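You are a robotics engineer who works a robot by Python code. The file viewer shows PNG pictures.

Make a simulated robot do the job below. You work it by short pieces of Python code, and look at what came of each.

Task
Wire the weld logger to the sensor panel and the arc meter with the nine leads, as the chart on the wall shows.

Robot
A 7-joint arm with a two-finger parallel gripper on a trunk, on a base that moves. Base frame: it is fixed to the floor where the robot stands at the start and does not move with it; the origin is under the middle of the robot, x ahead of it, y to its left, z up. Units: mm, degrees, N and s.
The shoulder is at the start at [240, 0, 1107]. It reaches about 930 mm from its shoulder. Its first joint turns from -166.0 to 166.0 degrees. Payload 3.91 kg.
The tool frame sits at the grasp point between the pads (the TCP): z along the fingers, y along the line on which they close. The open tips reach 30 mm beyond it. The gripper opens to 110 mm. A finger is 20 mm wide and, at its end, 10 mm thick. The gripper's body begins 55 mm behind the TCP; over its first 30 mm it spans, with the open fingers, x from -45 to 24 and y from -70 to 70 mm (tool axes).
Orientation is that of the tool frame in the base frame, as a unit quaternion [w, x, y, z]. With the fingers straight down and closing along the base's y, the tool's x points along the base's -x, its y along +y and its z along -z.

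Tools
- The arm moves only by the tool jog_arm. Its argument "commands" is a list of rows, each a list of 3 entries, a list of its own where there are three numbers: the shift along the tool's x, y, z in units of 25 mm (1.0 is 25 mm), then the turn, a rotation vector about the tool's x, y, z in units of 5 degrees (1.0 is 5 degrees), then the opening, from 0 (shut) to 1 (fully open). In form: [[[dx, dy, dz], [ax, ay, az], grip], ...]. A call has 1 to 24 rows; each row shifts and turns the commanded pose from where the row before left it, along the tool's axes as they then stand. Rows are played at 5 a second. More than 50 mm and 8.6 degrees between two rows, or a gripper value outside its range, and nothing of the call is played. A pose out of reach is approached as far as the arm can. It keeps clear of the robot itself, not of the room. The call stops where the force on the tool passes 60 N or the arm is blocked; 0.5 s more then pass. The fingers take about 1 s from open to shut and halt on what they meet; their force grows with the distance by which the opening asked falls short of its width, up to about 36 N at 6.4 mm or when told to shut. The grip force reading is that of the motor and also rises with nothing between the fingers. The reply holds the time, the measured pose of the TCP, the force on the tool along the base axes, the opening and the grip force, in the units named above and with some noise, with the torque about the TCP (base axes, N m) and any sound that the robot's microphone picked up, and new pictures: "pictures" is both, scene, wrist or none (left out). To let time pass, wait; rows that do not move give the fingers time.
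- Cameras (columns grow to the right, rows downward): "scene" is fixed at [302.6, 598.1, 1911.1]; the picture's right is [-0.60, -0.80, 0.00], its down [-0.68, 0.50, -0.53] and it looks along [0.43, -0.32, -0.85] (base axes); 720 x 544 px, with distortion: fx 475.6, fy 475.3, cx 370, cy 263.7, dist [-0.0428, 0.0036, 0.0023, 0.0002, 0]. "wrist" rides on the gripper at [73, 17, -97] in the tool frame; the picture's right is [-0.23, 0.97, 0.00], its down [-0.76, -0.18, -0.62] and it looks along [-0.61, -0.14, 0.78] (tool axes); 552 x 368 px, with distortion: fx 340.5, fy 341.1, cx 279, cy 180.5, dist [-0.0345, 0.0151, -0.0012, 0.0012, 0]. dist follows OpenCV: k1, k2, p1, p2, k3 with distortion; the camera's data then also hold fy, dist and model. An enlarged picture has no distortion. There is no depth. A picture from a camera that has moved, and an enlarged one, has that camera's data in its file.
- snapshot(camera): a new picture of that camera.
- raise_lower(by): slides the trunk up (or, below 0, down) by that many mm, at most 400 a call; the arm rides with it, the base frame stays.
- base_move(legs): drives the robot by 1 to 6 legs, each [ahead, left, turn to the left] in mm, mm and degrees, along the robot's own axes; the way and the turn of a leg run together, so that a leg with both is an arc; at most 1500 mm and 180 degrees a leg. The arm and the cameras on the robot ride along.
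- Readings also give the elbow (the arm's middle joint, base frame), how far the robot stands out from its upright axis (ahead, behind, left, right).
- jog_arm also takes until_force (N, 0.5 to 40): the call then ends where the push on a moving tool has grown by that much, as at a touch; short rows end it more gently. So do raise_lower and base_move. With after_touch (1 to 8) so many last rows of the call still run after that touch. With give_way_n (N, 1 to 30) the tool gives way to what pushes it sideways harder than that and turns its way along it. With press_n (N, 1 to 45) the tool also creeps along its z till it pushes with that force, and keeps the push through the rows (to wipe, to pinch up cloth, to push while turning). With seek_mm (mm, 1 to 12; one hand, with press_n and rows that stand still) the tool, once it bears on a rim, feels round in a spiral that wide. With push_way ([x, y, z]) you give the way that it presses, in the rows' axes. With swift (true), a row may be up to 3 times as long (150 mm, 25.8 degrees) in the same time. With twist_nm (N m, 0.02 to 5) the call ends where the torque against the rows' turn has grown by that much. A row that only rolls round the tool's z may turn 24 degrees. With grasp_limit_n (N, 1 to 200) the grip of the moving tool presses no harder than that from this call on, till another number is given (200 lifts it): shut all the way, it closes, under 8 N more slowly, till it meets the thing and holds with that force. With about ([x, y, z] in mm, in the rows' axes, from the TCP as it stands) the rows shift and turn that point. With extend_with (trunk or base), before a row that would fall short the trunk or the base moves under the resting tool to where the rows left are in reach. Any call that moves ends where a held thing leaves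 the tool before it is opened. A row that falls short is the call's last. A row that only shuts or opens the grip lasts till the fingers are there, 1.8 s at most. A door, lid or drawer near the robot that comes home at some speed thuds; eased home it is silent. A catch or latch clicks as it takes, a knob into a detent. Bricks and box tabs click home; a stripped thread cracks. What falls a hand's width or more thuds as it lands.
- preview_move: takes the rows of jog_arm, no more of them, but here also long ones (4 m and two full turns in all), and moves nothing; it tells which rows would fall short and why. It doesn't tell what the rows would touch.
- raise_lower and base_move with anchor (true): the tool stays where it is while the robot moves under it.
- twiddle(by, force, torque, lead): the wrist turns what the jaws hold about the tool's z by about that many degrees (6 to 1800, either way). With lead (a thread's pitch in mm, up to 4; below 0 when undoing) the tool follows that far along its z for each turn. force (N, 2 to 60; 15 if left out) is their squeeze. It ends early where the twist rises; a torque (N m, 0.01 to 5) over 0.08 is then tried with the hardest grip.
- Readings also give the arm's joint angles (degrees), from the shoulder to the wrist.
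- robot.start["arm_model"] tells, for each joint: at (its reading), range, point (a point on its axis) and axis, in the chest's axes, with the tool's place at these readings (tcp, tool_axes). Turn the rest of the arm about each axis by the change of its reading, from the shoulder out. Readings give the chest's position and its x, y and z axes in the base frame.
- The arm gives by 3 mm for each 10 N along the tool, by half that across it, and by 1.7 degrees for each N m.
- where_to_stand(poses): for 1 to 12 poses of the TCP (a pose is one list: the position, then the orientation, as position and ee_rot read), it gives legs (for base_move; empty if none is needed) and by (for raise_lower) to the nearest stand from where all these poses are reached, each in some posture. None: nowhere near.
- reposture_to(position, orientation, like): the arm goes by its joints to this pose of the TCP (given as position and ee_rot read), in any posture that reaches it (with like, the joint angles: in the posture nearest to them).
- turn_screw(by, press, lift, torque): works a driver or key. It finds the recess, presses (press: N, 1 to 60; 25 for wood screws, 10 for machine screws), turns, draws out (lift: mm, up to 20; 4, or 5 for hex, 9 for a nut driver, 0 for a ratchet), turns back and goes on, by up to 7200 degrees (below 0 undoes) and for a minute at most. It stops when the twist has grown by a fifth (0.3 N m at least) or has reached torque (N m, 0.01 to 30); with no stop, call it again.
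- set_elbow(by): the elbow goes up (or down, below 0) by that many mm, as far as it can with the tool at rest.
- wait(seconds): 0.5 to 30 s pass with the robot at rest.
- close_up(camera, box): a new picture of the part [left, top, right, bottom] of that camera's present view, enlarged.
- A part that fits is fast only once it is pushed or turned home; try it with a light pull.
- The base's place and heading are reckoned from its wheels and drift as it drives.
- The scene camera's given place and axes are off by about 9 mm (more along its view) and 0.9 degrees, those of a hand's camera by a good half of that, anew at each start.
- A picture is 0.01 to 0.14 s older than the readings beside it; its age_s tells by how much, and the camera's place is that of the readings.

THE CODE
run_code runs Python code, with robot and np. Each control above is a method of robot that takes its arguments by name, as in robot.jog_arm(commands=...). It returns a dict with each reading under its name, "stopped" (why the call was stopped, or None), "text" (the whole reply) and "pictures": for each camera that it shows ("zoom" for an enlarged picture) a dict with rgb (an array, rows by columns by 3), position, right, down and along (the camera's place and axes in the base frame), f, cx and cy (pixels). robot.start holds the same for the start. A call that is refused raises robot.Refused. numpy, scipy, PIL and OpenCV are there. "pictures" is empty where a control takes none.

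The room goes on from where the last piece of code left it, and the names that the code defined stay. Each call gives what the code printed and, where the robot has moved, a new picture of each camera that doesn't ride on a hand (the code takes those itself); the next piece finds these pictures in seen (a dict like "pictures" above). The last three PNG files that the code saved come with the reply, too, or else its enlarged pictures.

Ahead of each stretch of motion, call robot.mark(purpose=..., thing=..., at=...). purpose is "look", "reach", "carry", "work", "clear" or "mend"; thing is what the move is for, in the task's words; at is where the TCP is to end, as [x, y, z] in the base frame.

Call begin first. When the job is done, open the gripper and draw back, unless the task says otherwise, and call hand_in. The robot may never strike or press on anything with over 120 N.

Request:
begin()

```text
The code runs in /workdir/runs/start0.
t: 0.0
position: [519.8, -120.2, 1190.5]
ee_rot: [0.0, 0.001, 1.0, 0.0]
contact_force: [0.0, -0.3, -0.2]
torque: [0.02, 0.02, -0.01]
opening: 109.9
grasp_force: 0.1
joint angles: [-46.2, 112.3, 51.7, 120.3, -130.3, -107.7, -88.5]
elbow: [483.6, 214.1, 1264.9]
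trunk travel left (down, up): [-622.0, 60.0]
robot x, y, heading: [-0.7, 1.7, 0.1]
stands out: [578.0, 340.0, 340.0, 340.0]
chest position: [139.3, 0.3, 1106.8]
chest axes: [[1.0, 0.0, 0.0], [0.0, 1.0, 0.0], [0.0, 0.0, 1.0]]
at 0 s; pictures: scene
```

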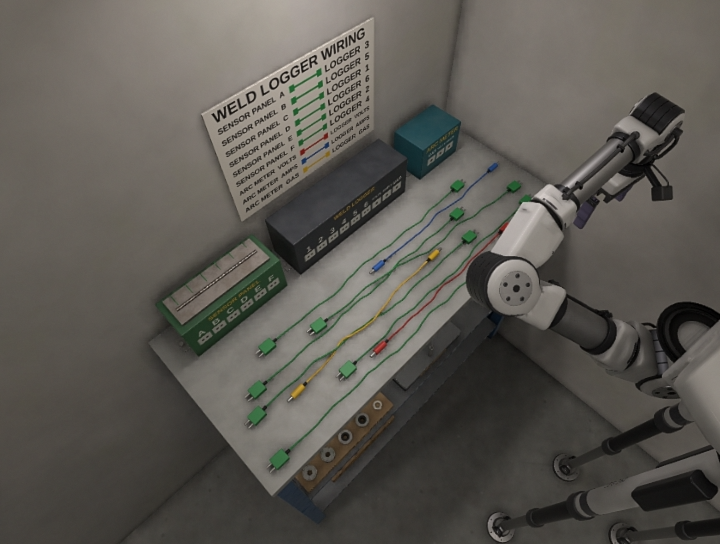

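```python
print(robot.start.keys())
print(robot.start['text'])
print(robot.start['arm_model'])
for k,v in robot.start['pictures'].items():
    print(k,{a:b for a,b in v.items() if a!='rgb'})
from PIL import Image
r=robot.close_up(camera='scene',box=[190,0,400,230])
print(r['text']); 
z=r['pictures']['zoom']; print({a:b for a,b in z.items() if a!='rgb'}, z['rgb'].shape)
Image.fromarray(z['rgb']).save('chart.png')
r=robot.close_up(camera='scene',box=[150,220,310,370]);Image.fromarray(r['pictures']['zoom']['rgb']).save('a.png')
r=robot.close_up(camera='scene',box=[260,100,480,290]);Image.fromarray(r['pictures']['zoom']['rgb']).save('b.png')
```

```text
dict_keys(['stopped', 'text', 't', 'position', 'ee_rot', 'contact_force', 'torque', 'opening', 'grasp_force', 'joint angles', 'elbow', 'trunk travel left (down, up)', 'robot x, y, heading', 'stands out', 'chest position', 'chest axes', 'pictures', 'arm_model'])
t: 0.0
position: [519.8, -120.2, 1190.5]
ee_rot: [0.0, 0.001, 1.0, 0.0]
contact_force: [0.0, -0.3, -0.2]
torque: [0.02, 0.02, -0.01]
opening: 109.9
grasp_force: 0.1
joint angles: [-46.2, 112.3, 51.7, 120.3, -130.3, -107.7, -88.5]
elbow: [483.6, 214.1, 1264.9]
trunk travel left (down, up): [-622.0, 60.0]
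robot x, y, heading: [-0.7, 1.7, 0.1]
stands out: [578.0, 340.0, 340.0, 340.0]
chest position: [139.3, 0.3, 1106.8]
chest axes: [[1.0, 0.0, 0.0], [0.0, 1.0, 0.0], [0.0, 0.0, 1.0]]
{'at': [-46.16, 112.27, 51.75, 120.3, -130.29, -107.66, -88.46], 'range': [[-164.0, 164.0], [-66.0, 124.0], [-147.0, 147.0], [2.0, 147.0], [-164.0, 164.0], [-115.0, 115.0], [-172.0, 172.0]], 'point': [[100.0, 0.0, 100.0], [100.0, 0.0, 0.0], [169.2, 72.1, 40.9], [345.0, 215.1, 156.7], [374.6, 113.0, 213.4], [380.8, -120.1, 287.7], [380.8, -120.2, 217.7]], 'axis': [[0.0, 0.0, -1.0], [0.7213, -0.6927, 0.0], [0.641, 0.6675, 0.379], [0.6527, -0.2142, -0.7267], [0.0253, -0.9525, 0.3035], [-0.9996, -0.0266, -0.0001], [0.0001, -0.0002, -1.0]], 'slides': [False, False, False, False, False, False, False], 'tcp': [380.9, -120.2, 82.7], 'tool_axes': [[-1.0, 0.0002, -0.0001], [0.0002, 1.0, -0.0002], [0.0001, -0.0002, -1.0]]}
scene {'position': array([ 302.6,  598.1, 1911.1]), 'right': array([-0.5951, -0.8036,  0.    ]), 'down': array([-0.6802,  0.5037, -0.5325]), 'along': array([ 0.4279, -0.3169, -0.8464]), 'f': 475.6, 'cx': 370.0, 'cy': 263.7, 'fy': 475.3, 'dist': array([-0.0428,  0.0036,  0.0023,  0.0002,  0.    ]), 'model': 'radial', 'age_s': 0.121}
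wrist {'position': array([ 448.1, -104.3, 1286.6]), 'right': array([ 0.2267,  0.974 , -0.001 ]), 'down': array([ 0.7607, -0.1765,  0.6247]), 'along': array([ 0.6083, -0.1424, -0.7809]), 'f': 340.5, 'cx': 279.0, 'cy': 180.5, 'fy': 341.1, 'dist': array([-0.0345,  0.0151, -0.0012,  0.0012,  0.    ]), 'model': 'radial', 'age_s': 0.109}
2.31 times; it has an f, cx and cy of its own
{'position': array([ 302.6,  598.1, 1911.1]), 'right': array([-0.5951, -0.8036,  0.    ]), 'down': array([-0.6802,  0.5037, -0.5325]), 'along': array([ 0.4279, -0.3169, -0.8464]), 'f': 1098.0, 'cx': 537.3, 'cy': 624.2, 'age_s': 0.121} (546, 720, 3)
at 0 s; pictures: chart.png, a.png, b.png
```

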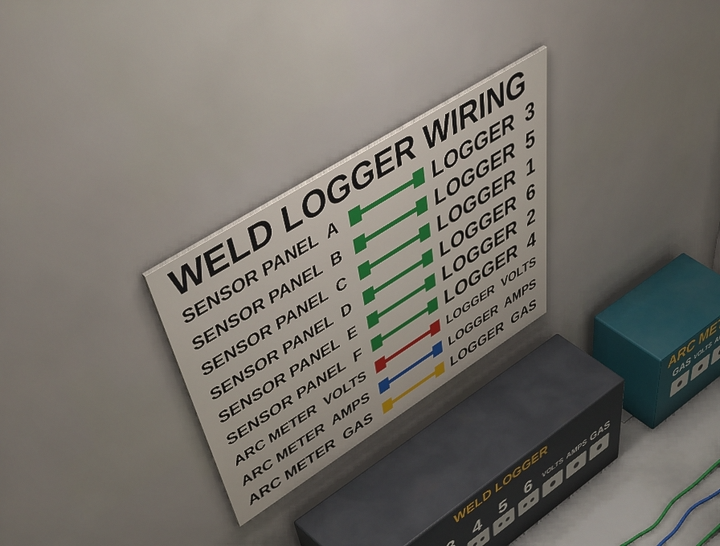

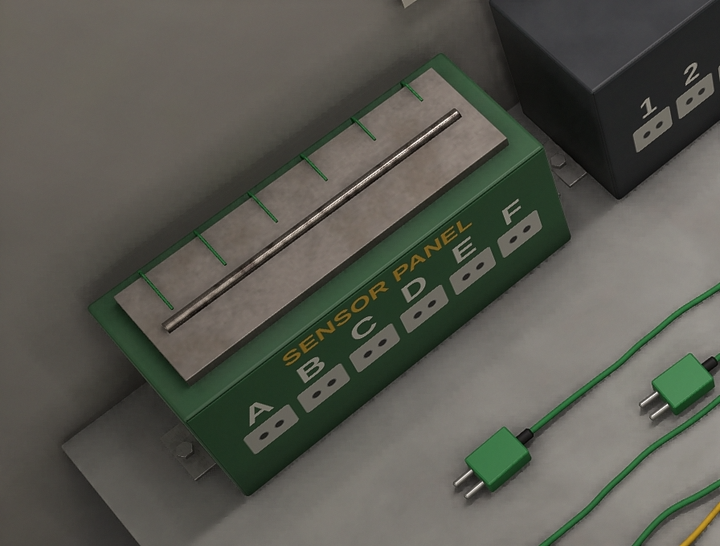

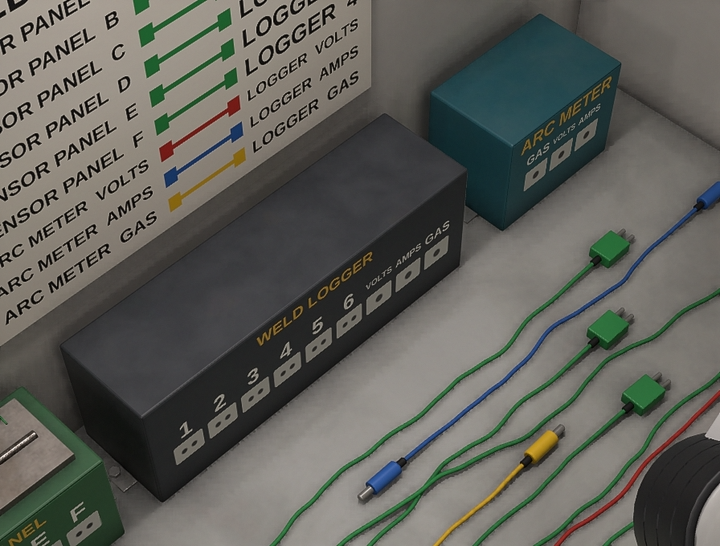

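```python
def zoom(cam,box,name):
    r=robot.close_up(camera=cam,box=box); z=r['pictures']['zoom']; Image.fromarray(z['rgb']).save(name); return z
Z={}
Z['a']=zoom('scene',[230,300,350,390],'a.png')
Z['b']=zoom('scene',[235,385,355,475],'b.png')
Z['c']=zoom('scene',[430,155,550,245],'c.png')
```

```text
at 0 s; pictures: a.png, b.png, c.png
```

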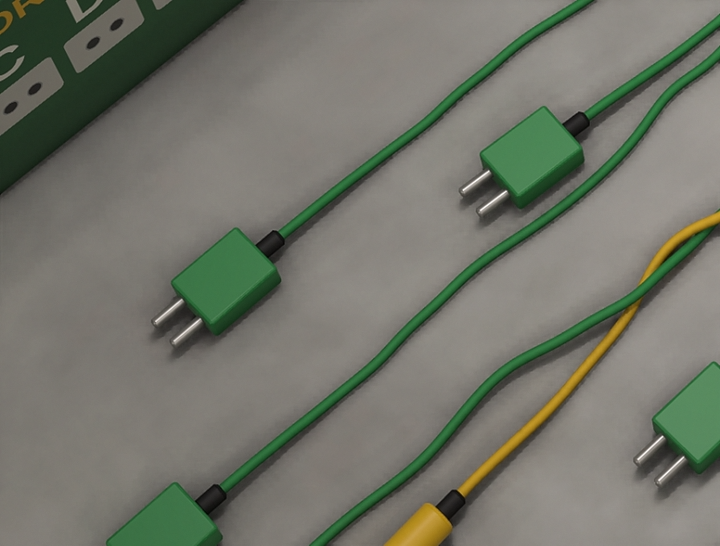

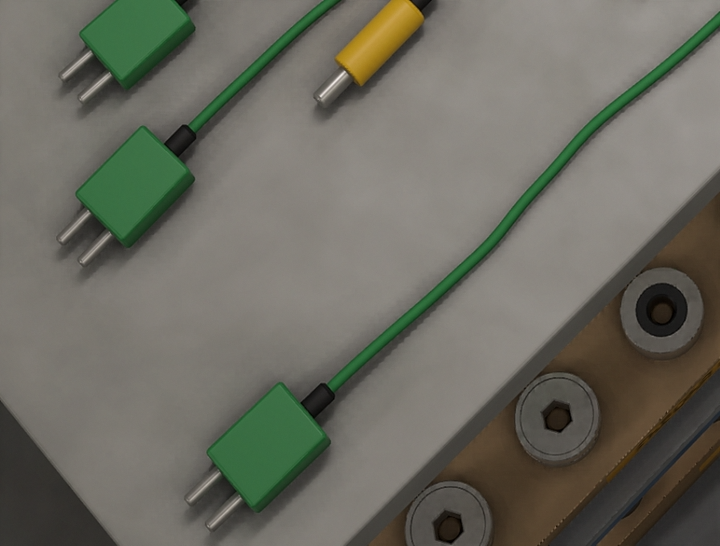

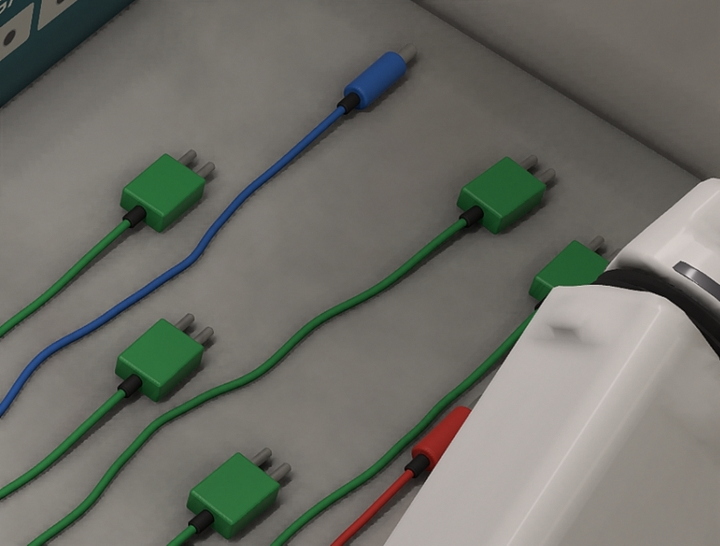

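```python
Z['d']=zoom('scene',[185,265,305,355],'a.png')
Z['e']=zoom('scene',[290,175,410,265],'b.png')
r=robot.snapshot(camera='wrist'); W0=r['pictures']['wrist']; Image.fromarray(W0['rgb']).resize((1104,736)).save('c.png')
```

```text
at 0 s; pictures: a.png, b.png, c.png
```

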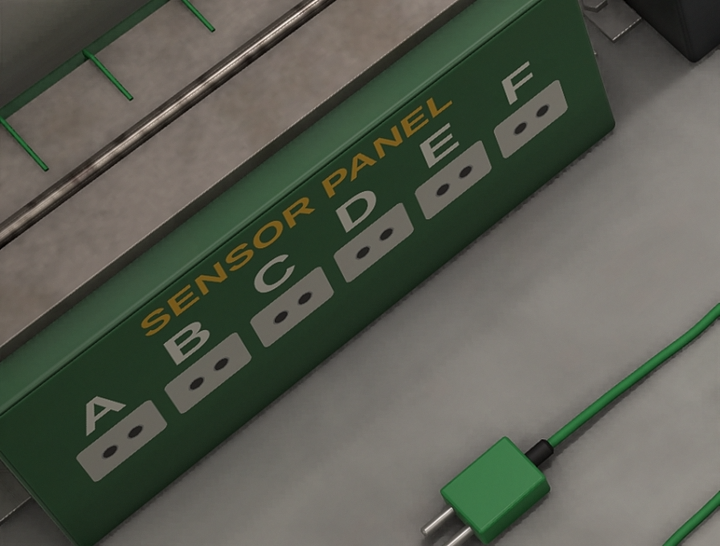

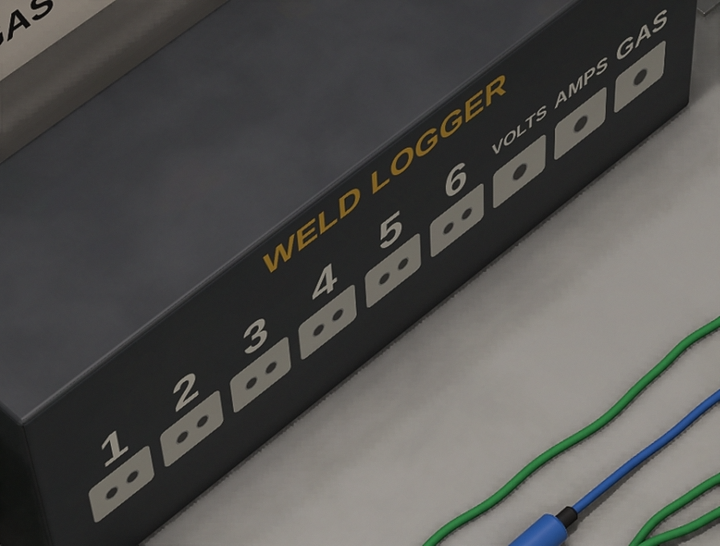

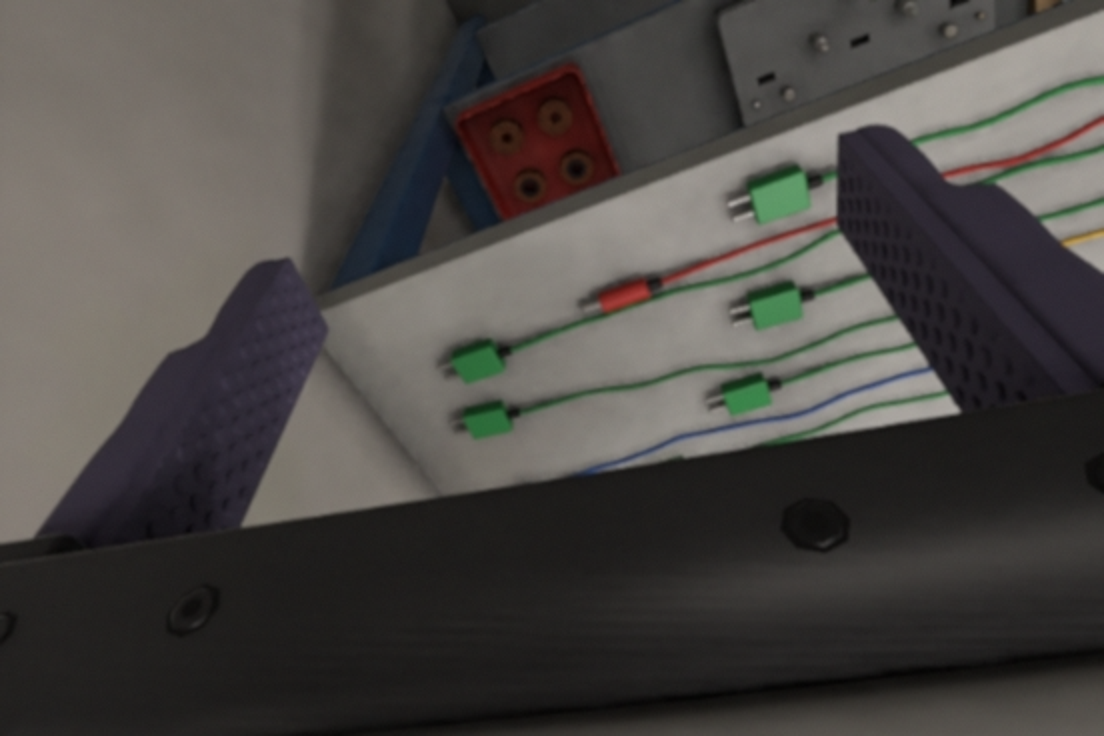

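```python
import cv2, pickle
from scipy.spatial.transform import Rotation as Rot
np.set_printoptions(precision=2,suppress=True,linewidth=150)
def camR(c): return np.stack([np.array(c['right'],float),np.array(c['down'],float),np.array(c['along'],float)],1)
def ray(c,u,v):
    fy=c.get('fy',c['f'])
    if 'dist' in c and c['dist'] is not None:
        K=np.array([[c['f'],0,c['cx']],[0,fy,c['cy']],[0,0,1.]])
        x,y=cv2.undistortPoints(np.array([[[u,v]]],float),K,np.array(c['dist'],float))[0,0]
    else: x,y=(u-c['cx'])/c['f'],(v-c['cy'])/fy
    d=camR(c)@np.array([x,y,1.]); return np.array(c['position'],float),d/np.linalg.norm(d)
def onplane(c,u,v,val,ax=2):
    o,d=ray(c,u,v); return o+d*(val-o[ax])/d[ax]
def proj(c,P):
    P=np.atleast_2d(np.array(P,float)); q=(P-np.array(c['position']))@camR(c)
    x,y=q[:,0]/q[:,2],q[:,1]/q[:,2]
    if 'dist' in c and c['dist'] is not None:
        k1,k2,p1,p2,k3=c['dist']; r2=x*x+y*y; s=1+k1*r2+k2*r2*r2+k3*r2**3
        x,y=x*s+2*p1*x*y+p2*(r2+2*x*x), y*s+p1*(r2+2*y*y)+2*p2*x*y
    return np.stack([c['f']*x+c['cx'],c.get('fy',c['f'])*y+c['cy']],1)
def tri(rays):
    A=np.zeros((3,3));b=np.zeros(3)
    for o,d in rays:
        M=np.eye(3)-np.outer(d,d);A+=M;b+=M@o
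    p=np.linalg.solve(A,b)
    return p,[float(np.linalg.norm(np.cross(p-o,d))) for o,d in rays]
S0=robot.start['pictures']['scene']
for (zu,zv),(wu,wv) in [((503,188),(487,418)),((162,353),(746,393)),((233,488),(775,303)),((572,272),(477,358))]:
    print(tri([ray(Z['c'],zu,zv),ray(W0,wu/2-.25,wv/2-.25)]))
Image.fromarray(S0['rgb']).resize((1440,1088),Image.LANCZOS).save('a.png')
```

```text
(array([ 763.39, -231.11,  934.29]), [2.0036689434390618, 2.003668943439017])
(array([789.49, -48.09, 925.23]), [1.7231412431245654, 1.723141243124652])
(array([717.72, -24.86, 923.12]), [1.4779925769168278, 1.4779925769168891])
(array([ 710.88, -222.03,  932.37]), [1.7392825514905799, 1.7392825514906387])
at 0 s; pictures: a.png
```

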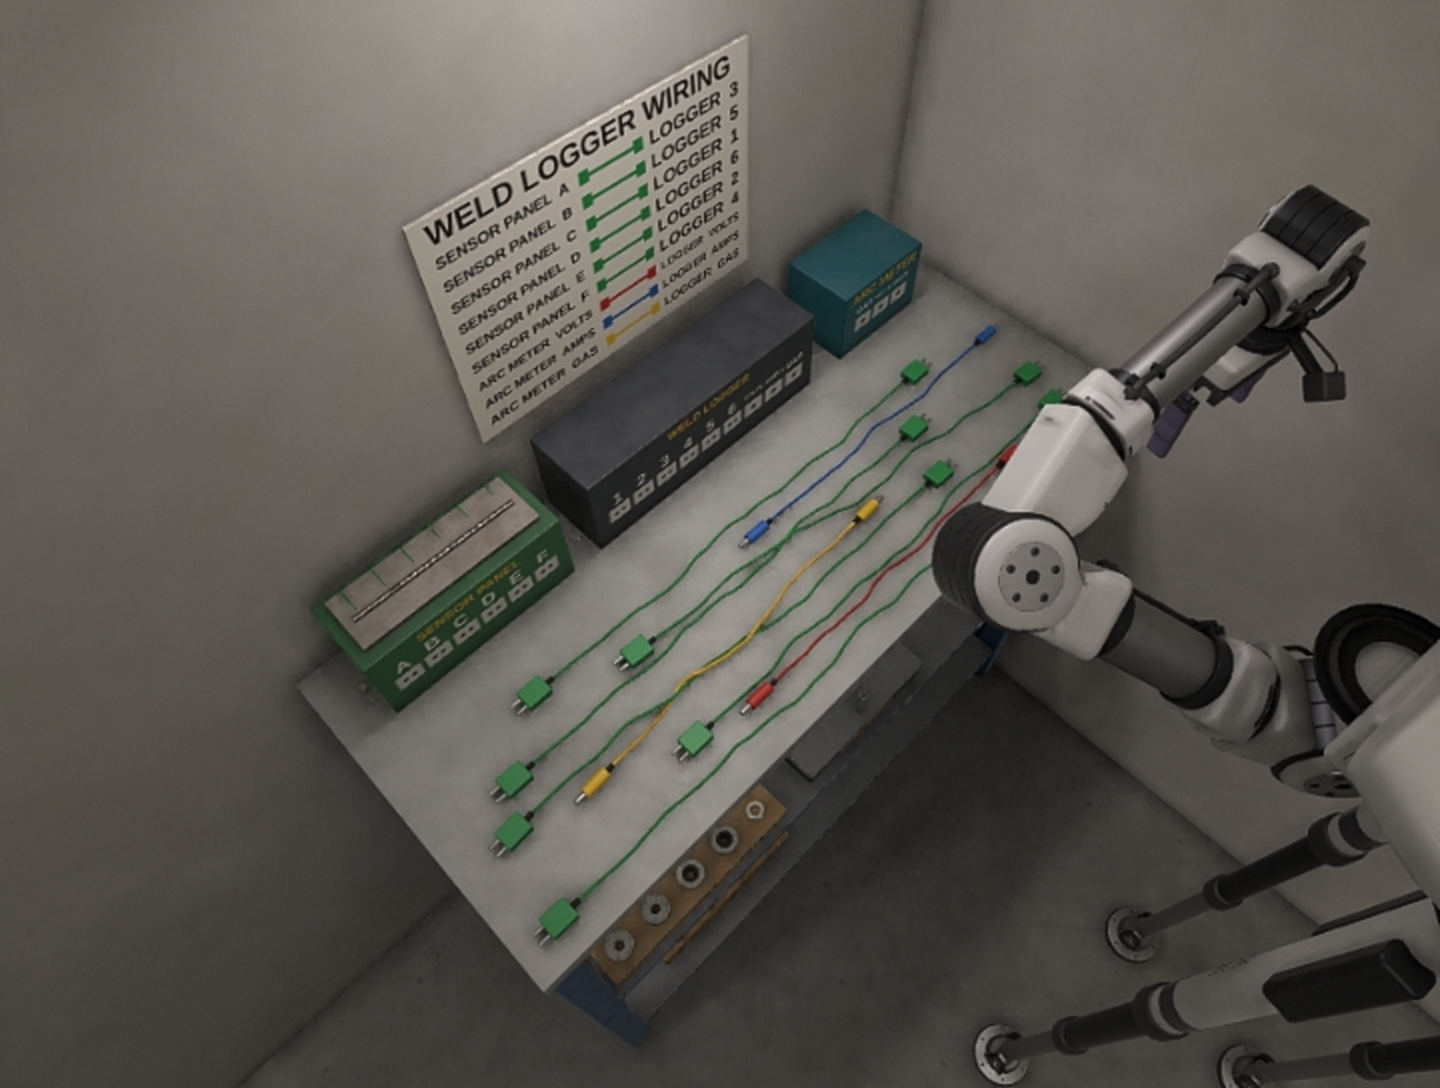

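```python
def tiles(x0=140,x1=580,y0=90,y1=510,w=180,h=136):
    T=[]
    for y in np.arange(y0,y1-20,h-20):
        for x in np.arange(x0,x1-20,w-20):
            T.append(robot.close_up(camera='scene',box=[int(x),int(y),int(min(x+w,720)),int(min(y+h,544))])['pictures']['zoom'])
    return T
def ortho(T,z,xr=(560,1100),yr=(-360,680),s=1.5,grid=True):
    xs=np.arange(xr[1],xr[0],-1/s); ys=np.arange(yr[1],yr[0],-1/s)
    X,Y=np.meshgrid(xs,ys,indexing='ij'); P=np.stack([X.ravel(),Y.ravel(),np.full(X.size,z)],1)
    out=np.zeros(X.shape+(3,),np.uint8); best=np.full(X.shape,-1e9)
    for c in T:
        uv=proj(c,P); H,Wd=c['rgb'].shape[:2]
        u=uv[:,0].reshape(X.shape).astype(np.float32); v=uv[:,1].reshape(X.shape).astype(np.float32)
        m=np.minimum(np.minimum(u,Wd-1-u),np.minimum(v,H-1-v))
        im=cv2.remap(c['rgb'],u,v,cv2.INTER_LINEAR)
        k=(m>best)&(m>0); out[k]=im[k]; best[k]=m[k]
    if grid:
        for x in range(int(np.ceil(xr[0]/50)*50),xr[1],50):
            r=int((xr[1]-x)*s); cv2.line(out,(0,r),(12,r),(255,255,0),1); cv2.putText(out,str(x),(14,r+4),0,0.4,(255,255,0),1)
        for y in range(int(np.ceil(yr[0]/50)*50),yr[1],50):
            q=int((yr[1]-y)*s); cv2.line(out,(q,0),(q,12),(255,255,0),1); cv2.putText(out,str(y),(q-12,24),0,0.4,(255,255,0),1)
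    return out
T0=tiles(); print(len(T0))
Image.fromarray(ortho(T0,918)).save('a.png')
```

```text
12
at 0 s; pictures: a.png
```

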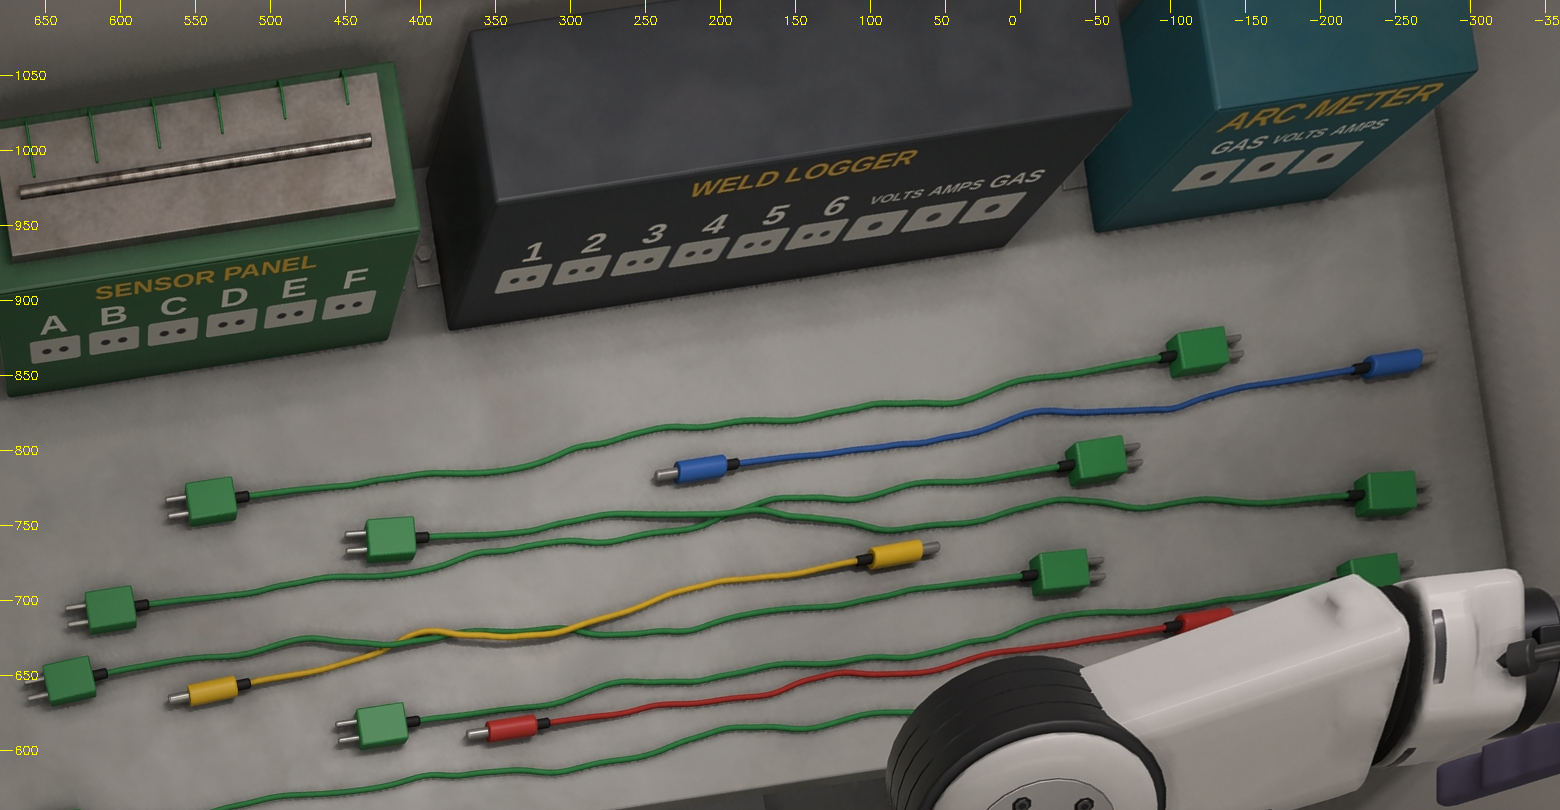

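```python
Image.fromarray(ortho(T0,918,xr=(460,1080),yr=(-360,780),s=1.3)).save('a.png')
Z['f']=zoom('scene',[350,235,440,303],'b.png')
Z['g']=zoom('scene',[310,295,400,363],'c.png')
```

```text
at 0 s; pictures: a.png, b.png, c.png
```

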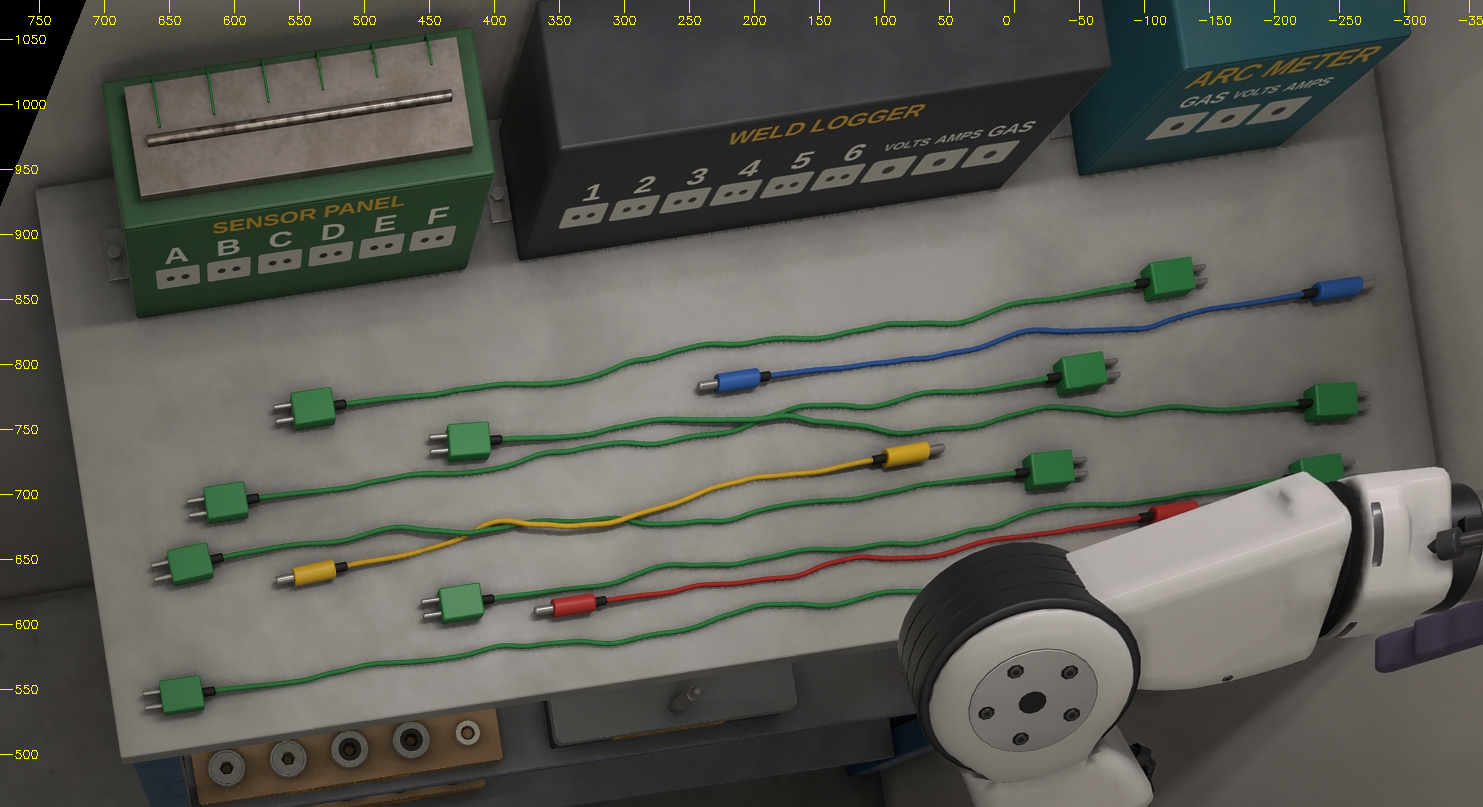

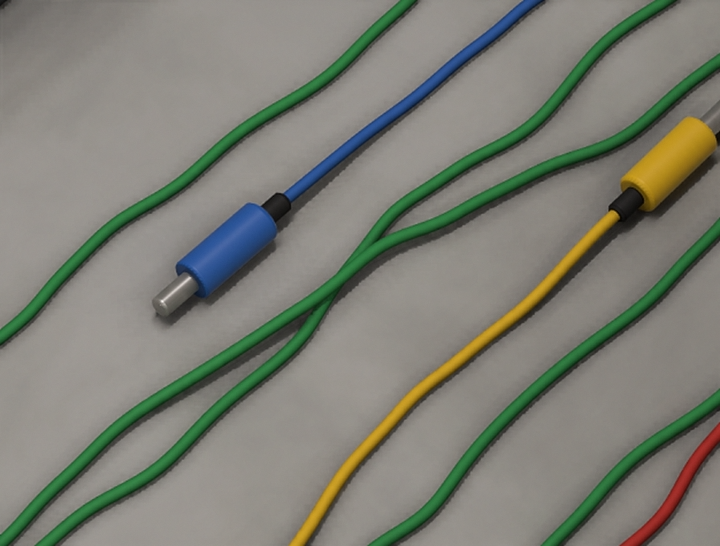

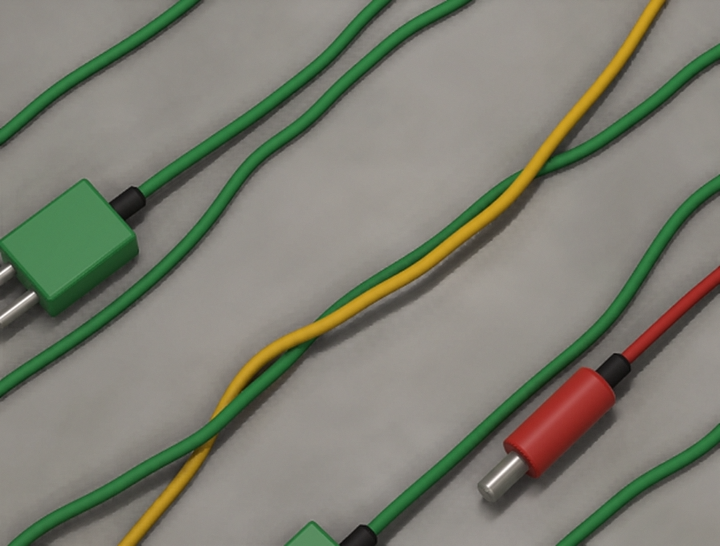

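```python
ZT=910
pts=[onplane(S0,u/2-.25,v/2-.25,ZT) for u,v in [(398,711),(573,572),(601,547),(812,380),(841,358),(912,303)]]
pts=np.array(pts);print(pts)
pf=np.polyfit(pts[:,1],pts[:,0],1); ang=np.degrees(np.arctan(-pf[0])); print(ang)
def frame(a):
    a=np.radians(a); return np.array([np.cos(a),np.sin(a),0]),np.array([-np.sin(a),np.cos(a),0])
N,U=frame(ang); print(pts@N,pts@U)
def plane_view(T,O,ex,ey,w,h,s):
    a=np.arange(0,w,1/s); b=np.arange(0,h,1/s)
    B,A=np.meshgrid(b,a,indexing='ij'); P=np.array(O)+A.ravel()[:,None]*np.array(ex)+B.ravel()[:,None]*np.array(ey)
    out=np.zeros(A.shape+(3,),np.uint8); best=np.full(A.shape,-1e9)
    for c in T:
        uv=proj(c,P); H,Wd=c['rgb'].shape[:2]
        u=uv[:,0].reshape(A.shape).astype(np.float32); v=uv[:,1].reshape(A.shape).astype(np.float32)
        m=np.minimum(np.minimum(u,Wd-1-u),np.minimum(v,H-1-v))
        im=cv2.remap(c['rgb'],u,v,cv2.INTER_LINEAR)
        k=(m>best)&(m>0); out[k]=im[k]; best[k]=m[k]
    return out
nf=(pts@N).mean()
Image.fromarray(plane_view(T0,nf*N+600*U+[0,0,1060],-U,[0,0,-1],1000,170,1.6)).save('a.png')
Zc=zoom('scene',[190,0,400,230],'c.png')
Image.fromarray(plane_view([Zc],(nf+135)*N+380*U+[0,0,1400],-U,[0,0,-1],620,450,1.6)).save('b.png')
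```

```text
[[ 842.45  673.79  910.  ]
 [ 878.7   423.59  910.  ]
 [ 888.5   377.54  910.  ]
 [ 944.12    0.11  910.  ]
 [ 951.61  -58.26  910.  ]
 [ 972.98 -211.92  910.  ]]
8.43429200942269
[932.17 931.33 934.27 933.93 932.78 931.38] [ 542.94  290.13  243.13 -138.37 -197.21 -352.34]
at 0 s; pictures: a.png, c.png, b.png
```

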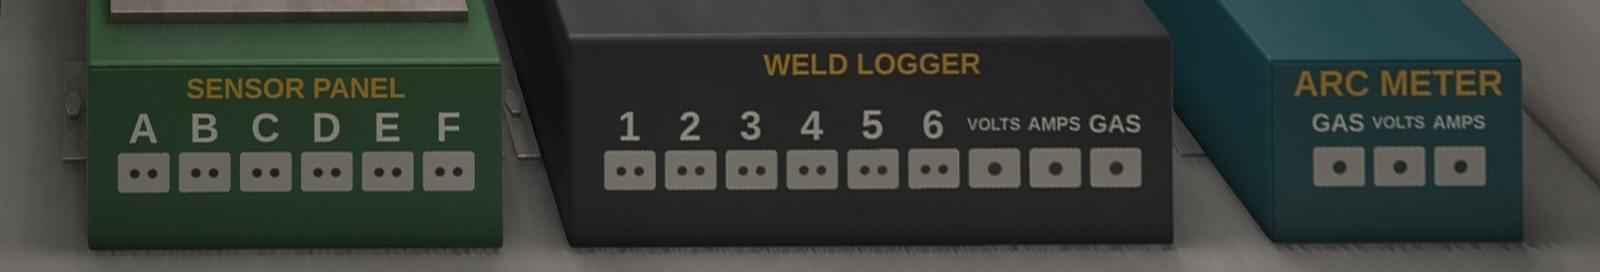

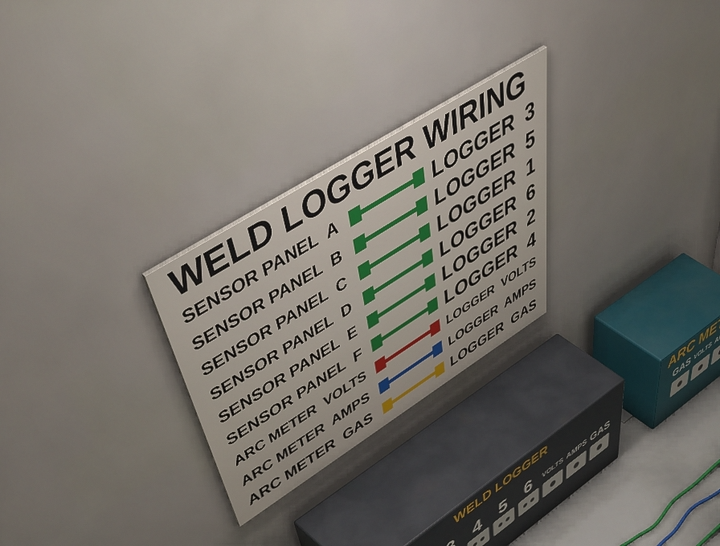

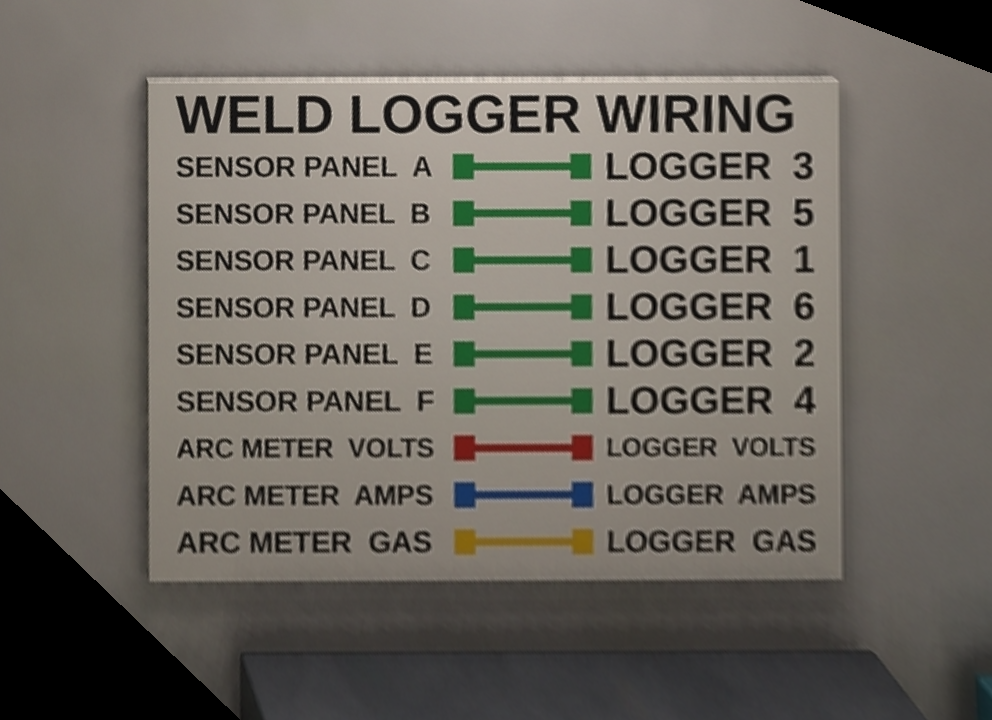

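```python
Z['h']=zoom('scene',[235,380,325,448],'c.png')
v=plane_view([Z['h']],800*N+570*U+[0,0,924],-U,-N,170,110,8)
Image.fromarray(v).save('a.png')
Z['i']=zoom('scene',[560,140,690,240],'b.png')
Z['j']=zoom('wrist',[0,40,552,300],'c.png')
```

```text
at 0 s; pictures: a.png, b.png, c.png
```

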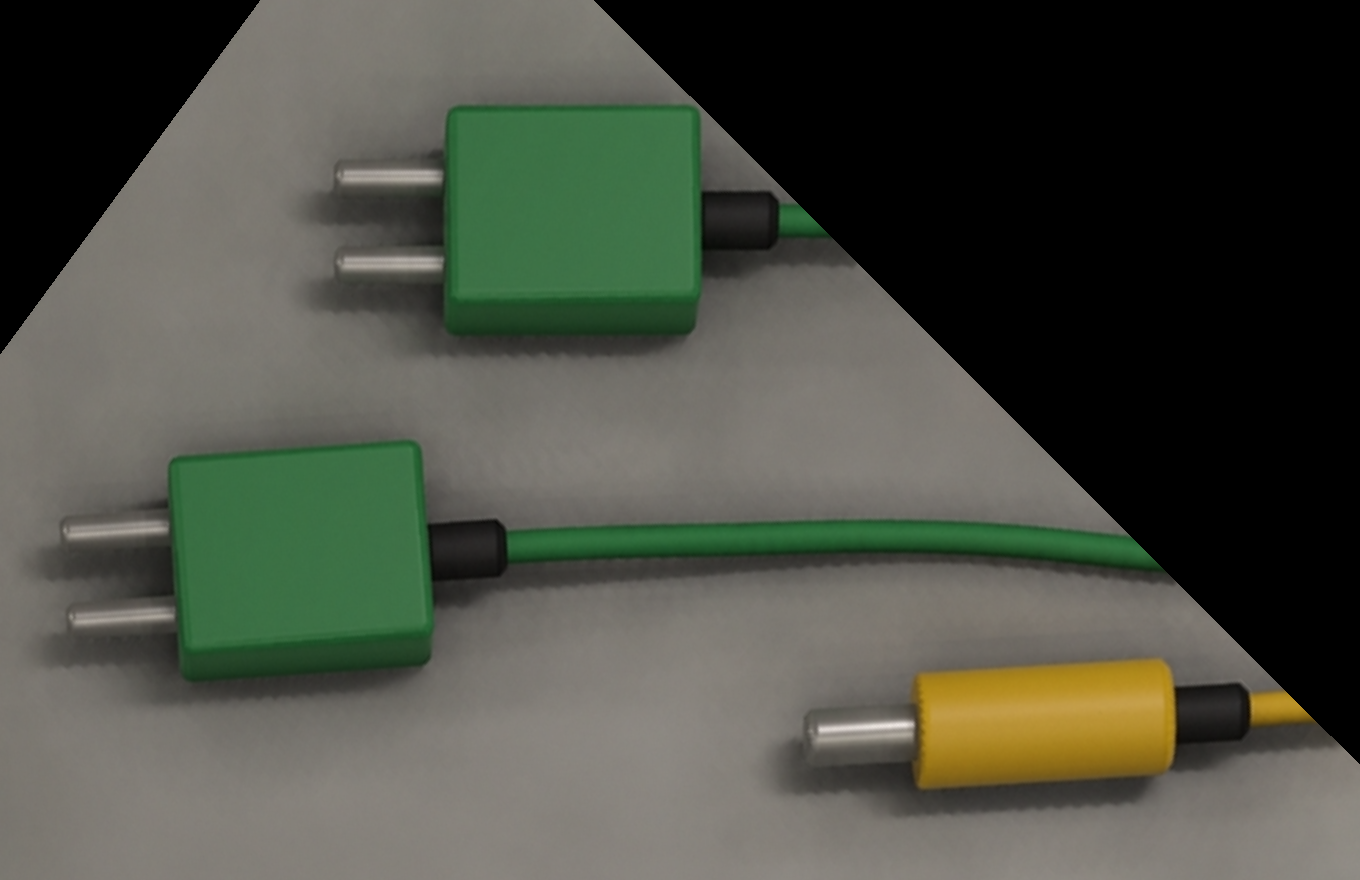

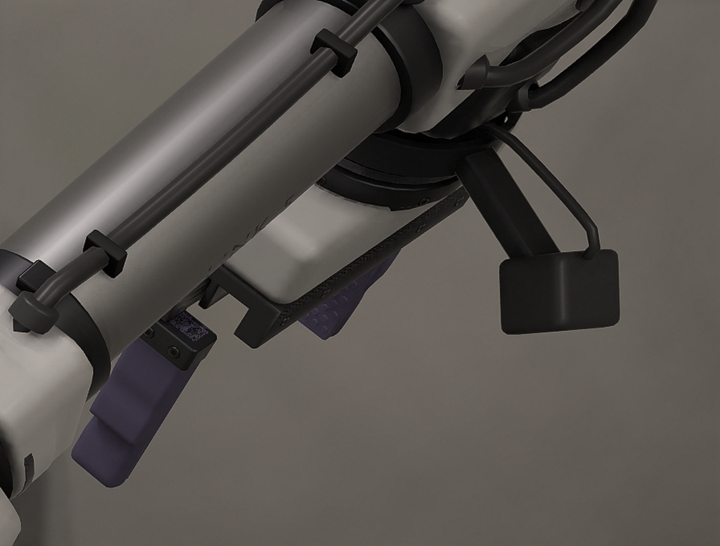

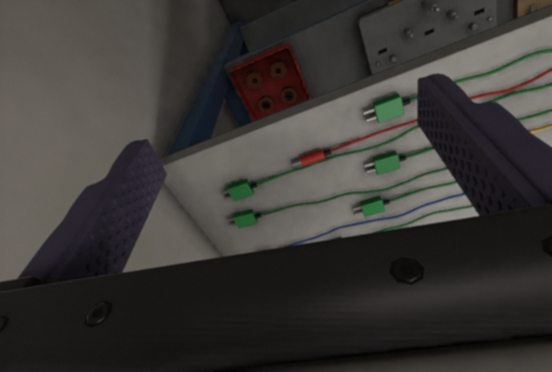

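```python
def q2R(q): return Rot.from_quat([q[1],q[2],q[3],q[0]]).as_matrix()
def R2q(R):
    q=Rot.from_matrix(R).as_quat(); return [float(q[3]),float(q[0]),float(q[1]),float(q[2])]
r=robot.close_up(camera='wrist',box=[390,40,552,230]); zr=r['pictures']['zoom']; print(r.keys())
zl=robot.close_up(camera='wrist',box=[0,110,200,290])['pictures']['zoom']
p0=np.array(robot.start['position']);R0=q2R(robot.start['ee_rot'])
v=plane_view([zr,zl],p0+R0@np.array([10,-90,45]),R0[:,1],-R0[:,2],180,100,7)
for yy in range(-90,90,10): cv2.line(v,(int((yy+90)*7),0),(int((yy+90)*7),700),(255,255,0),1); cv2.putText(v,str(yy),(int((yy+90)*7),12),0,0.4,(255,255,0))
for zz in range(40,-55,-10): cv2.line(v,(0,int((45-zz)*7)),(1260,int((45-zz)*7)),(255,255,0),1); cv2.putText(v,str(zz),(0,int((45-zz)*7)),0,0.4,(255,255,0))
Image.fromarray((255*(v/255.)**0.6).astype(np.uint8)).save('a.png')
AM=robot.start['arm_model']
def fk(q):
    R=np.eye(3);t=np.zeros(3);pts=[]
    for i in range(7):
        a=np.array(AM['axis'][i]);p=np.array(AM['point'][i]); pts.append(R@p+t)
        Ri=Rot.from_rotvec(a/np.linalg.norm(a)*np.radians(q[i]-AM['at'][i])).as_matrix()
        t=t+R@(p-Ri@p);R=R@Ri
    return R@np.array(AM['tcp'])+t,R@np.array(AM['tool_axes']).T,np.array(pts)
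def toolR(psi,th,roll=0):
    p,t=np.radians(psi),np.radians(th)
    z=np.array([np.sin(t)*np.cos(p),np.sin(t)*np.sin(p),-np.cos(t)]);x=np.array([-np.cos(t)*np.cos(p),-np.cos(t)*np.sin(p),-np.sin(t)])
    R=np.stack([x,np.cross(z,x),z],1)
    return Rot.from_rotvec(np.radians(roll)*np.array([np.cos(p),np.sin(p),0])).as_matrix()@R
from scipy.optimize import least_squares
lo,hi=np.array(AM['range']).T
def ik(p,R,chest,q0):
    def f(q):
        a,b,_=fk(q); return np.r_[(a+chest-p),200*Rot.from_matrix(b@R.T).as_rotvec(),0.01*(q-q0)]
    s=least_squares(f,np.clip(q0,lo+1,hi-1),bounds=(lo,hi)); return s.x,np.linalg.norm(s.fun[:6]),fk(s.x)[2][3]+chest
tests={'G1L':([767,540,917],98),'A':(915*N+510*U+[0,0,955],8.4),'G6L':([546,640,917],98),'redL':([615,339,917],98),'L1':(915*N+206*U+[0,0,955],8.4),'blueR':([859,-250,917],-82),'AM':(915*N-313*U+[0,0,955],8.4),'G6R':([645,-15,917],-82),'YR':([731,82,917],-82),'G5R':([719,-232,917],-82)}
for base in [(70,200),(60,230),(100,200)]:
    print(base); 
    for k,(p,psi) in tests.items():
        R=toolR(psi,30); q,e,el=ik(np.array(p)-26*R[:,2],R,np.array([139.3+base[0],base[1],1106.8]),np.array(AM['at']))
        print(k,q.round(0),round(e,1),el.round(0))
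```

```text
dict_keys(['stopped', 'text', '1.93 times; it has an f, cx and cy of its own', 'pictures'])
(70, 200)
G1L [ -74.  102.   99.   98.  -75.  -95. -122.] 0.0 [ 442.  529. 1177.]
A [-87.  89.  82.  83. -86. -68.  -4.] 0.0 [ 364.  558. 1105.]
G6L [-113.  102.   95.  122.  -69.  -89. -109.] 0.0 [ 206.  539. 1178.]
redL [ -73.  107.   95.  138.  -89. -103. -162.] 0.0 [ 444.  520. 1208.]
L1 [-70.  96.  87. 110. -74. -71. -52.] 0.0 [ 462.  525. 1148.]
blueR [ -2.  86.  82.  70. -92. -67.  16.] 0.0 [ 670.  181. 1085.]
AM [  7.  99.  98.  60. -73. -81. -77.] 0.0 [ 659.  123. 1160.]
G6R [-50.  82.  85. 136. -86. -69.  -4.] 0.0 [ 566.  451. 1061.]
YR [-60.  76.  81. 123. -94. -77.  20.] 0.0 [ 517.  485. 1025.]
G5R [-12.  88.  87. 102. -84. -64.  -9.] 0.0 [ 668.  242. 1093.]
(60, 230)
G1L [ -71.  102.   99.   99.  -76.  -97. -125.] 0.0 [ 449.  551. 1177.]
A [-86.  90.  83.  86. -85. -68.  -9.] 0.0 [ 359.  587. 1109.]
G6L [-110.  102.   95.  125.  -70.  -91. -114.] 0.0 [ 209.  573. 1179.]
redL [ -67.  108.   95.  137.  -91. -103. -166.] 0.0 [ 467.  532. 1214.]
L1 [-66.  97.  88. 110. -73. -72. -56.] 0.0 [ 475.  543. 1152.]
blueR [  4.  86.  82.  61. -92. -67.  19.] 0.0 [ 656.  173. 1089.]
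AM [ 14.  98.  99.  49. -73. -79. -73.] 0.0 [ 637.  109. 1154.]
G6R [-44.  83.  85. 132. -85. -68.  -6.] 0.0 [ 580.  455. 1069.]
YR [-55.  77.  81. 121. -93. -75.  18.] 0.0 [ 532.  497. 1034.]
G5R [ -7.  88.  87.  96. -84. -64.  -8.] 0.0 [ 661.  241. 1095.]
(100, 200)
G1L [ -78.  103.   98.  104.  -75.  -95. -123.] 0.0 [ 445.  538. 1180.]
A [-92.  88.  81.  88. -85. -69.  -4.] 0.0 [ 364.  561. 1100.]
G6L [-118.  102.   94.  125.  -68.  -88. -107.] 0.0 [ 205.  529. 1176.]
redL [ -76.  107.   94.  143.  -89. -103. -164.] 0.0 [ 455.  526. 1212.]
L1 [-74.  96.  86. 116. -73. -72. -54.] 0.0 [ 469.  535. 1146.]
blueR [ -5.  86.  83.  78. -90. -66.  11.] 0.0 [ 700.  195. 1085.]
AM [  4. 100.  97.  68. -72. -83. -83.] 0.0 [ 691.  139. 1165.]
G6R [-51.  83.  85. 141. -85. -69.  -8.] 0.0 [ 592.  455. 1065.]
YR [-62.  76.  81. 129. -93. -77.  18.] 0.0 [ 532.  494. 1024.]
G5R [-13.  88.  87. 107. -82. -64. -14.] 0.0 [ 698.  244. 1097.]
at 0 s; pictures: a.png
```

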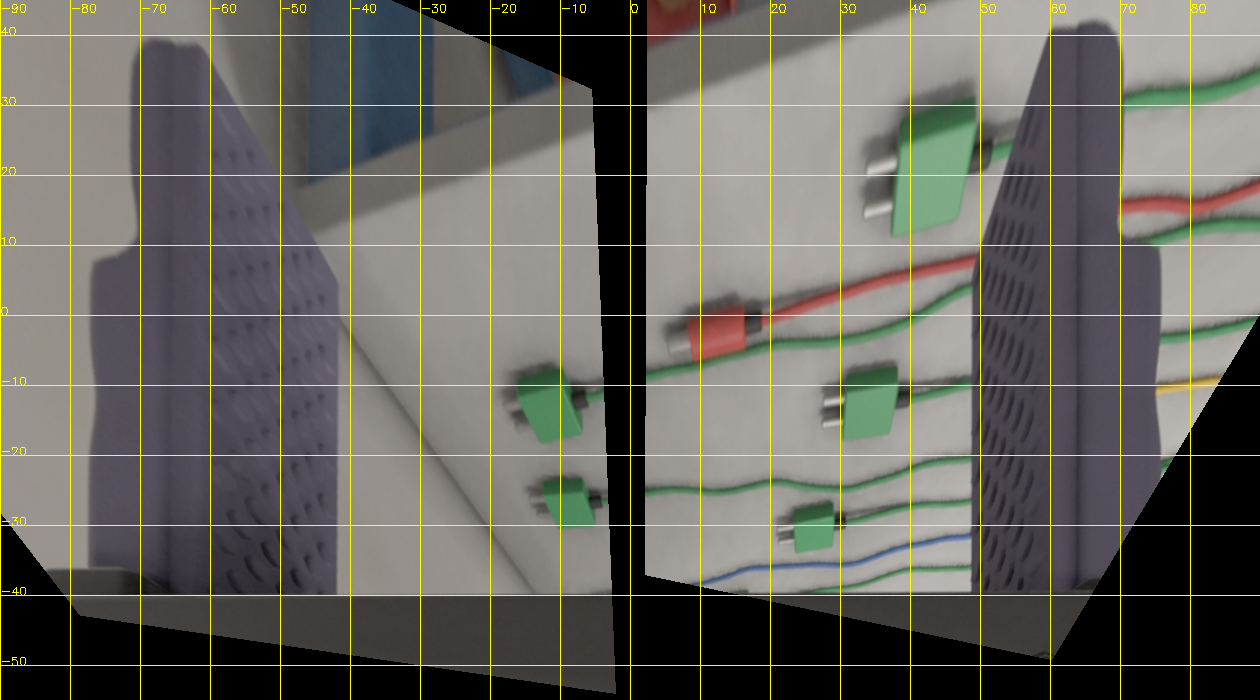

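```python
LOG=[]
def keep(r):
    global cur
    cur=r; LOG.append({k:v for k,v in r.items() if k!='pictures'}); return r
def brief(r=None):
    r=r or cur
    print({k:r.get(k) for k in ['t','stopped','position','contact_force','torque','opening','grasp_force','joint angles','elbow']})
robot.mark(purpose='reach',thing='first green lead',at=[590,80,1190])
r=keep(robot.base_move(legs=[[70,200,0]])); print(r['text'])
def wshot():
    r=robot.snapshot(camera='wrist'); return r['pictures']['wrist']
W1=wshot(); print({a:b for a,b in W1.items() if a!='rgb'})
print({a:b for a,b in r['pictures']['scene'].items() if a!='rgb'})
Image.fromarray(W1['rgb']).resize((1104,736),Image.LANCZOS).save('a.png')
```

```text
t: 2.5
position: [590.9, 80.3, 1189.7]
ee_rot: [0.0, 0.001, 1.0, 0.0]
contact_force: [1.0, 0.1, 1.0]
torque: [-0.02, 0.05, 0.02]
opening: 109.9
grasp_force: 0.1
joint angles: [-46.2, 112.3, 51.7, 120.3, -130.3, -107.7, -88.5]
elbow: [552.8, 414.7, 1262.6]
trunk travel left (down, up): [-622.0, 60.0]
robot x, y, heading: [72.7, 196.9, -0.1]
stands out: [578.0, 340.0, 340.0, 340.0]
chest position: [210.5, 198.8, 1106.8]
chest axes: [[1.0, 0.0, -0.0002], [0.0, 1.0, -0.0003], [0.0002, 0.0003, 1.0]]
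{'position': array([ 518.7,   95.4, 1287.1]), 'right': array([ 0.23,  0.97, -0.  ]), 'down': array([ 0.76, -0.18,  0.62]), 'along': array([ 0.61, -0.14, -0.78]), 'f': 340.5, 'cx': 279.0, 'cy': 180.5, 'fy': 341.1, 'dist': array([-0.03,  0.02, -0.  ,  0.  ,  0.  ]), 'model': 'radial', 'age_s': 0.112}
{'position': array([ 302.6,  598.1, 1911.1]), 'right': array([-0.6, -0.8,  0. ]), 'down': array([-0.68,  0.5 , -0.53]), 'along': array([ 0.43, -0.32, -0.85]), 'f': 475.6, 'cx': 370.0, 'cy': 263.7, 'fy': 475.3, 'dist': array([-0.04,  0.  ,  0.  ,  0.  ,  0.  ]), 'model': 'radial', 'age_s': 0.123}
at 2 s; pictures: scene, a.png
```

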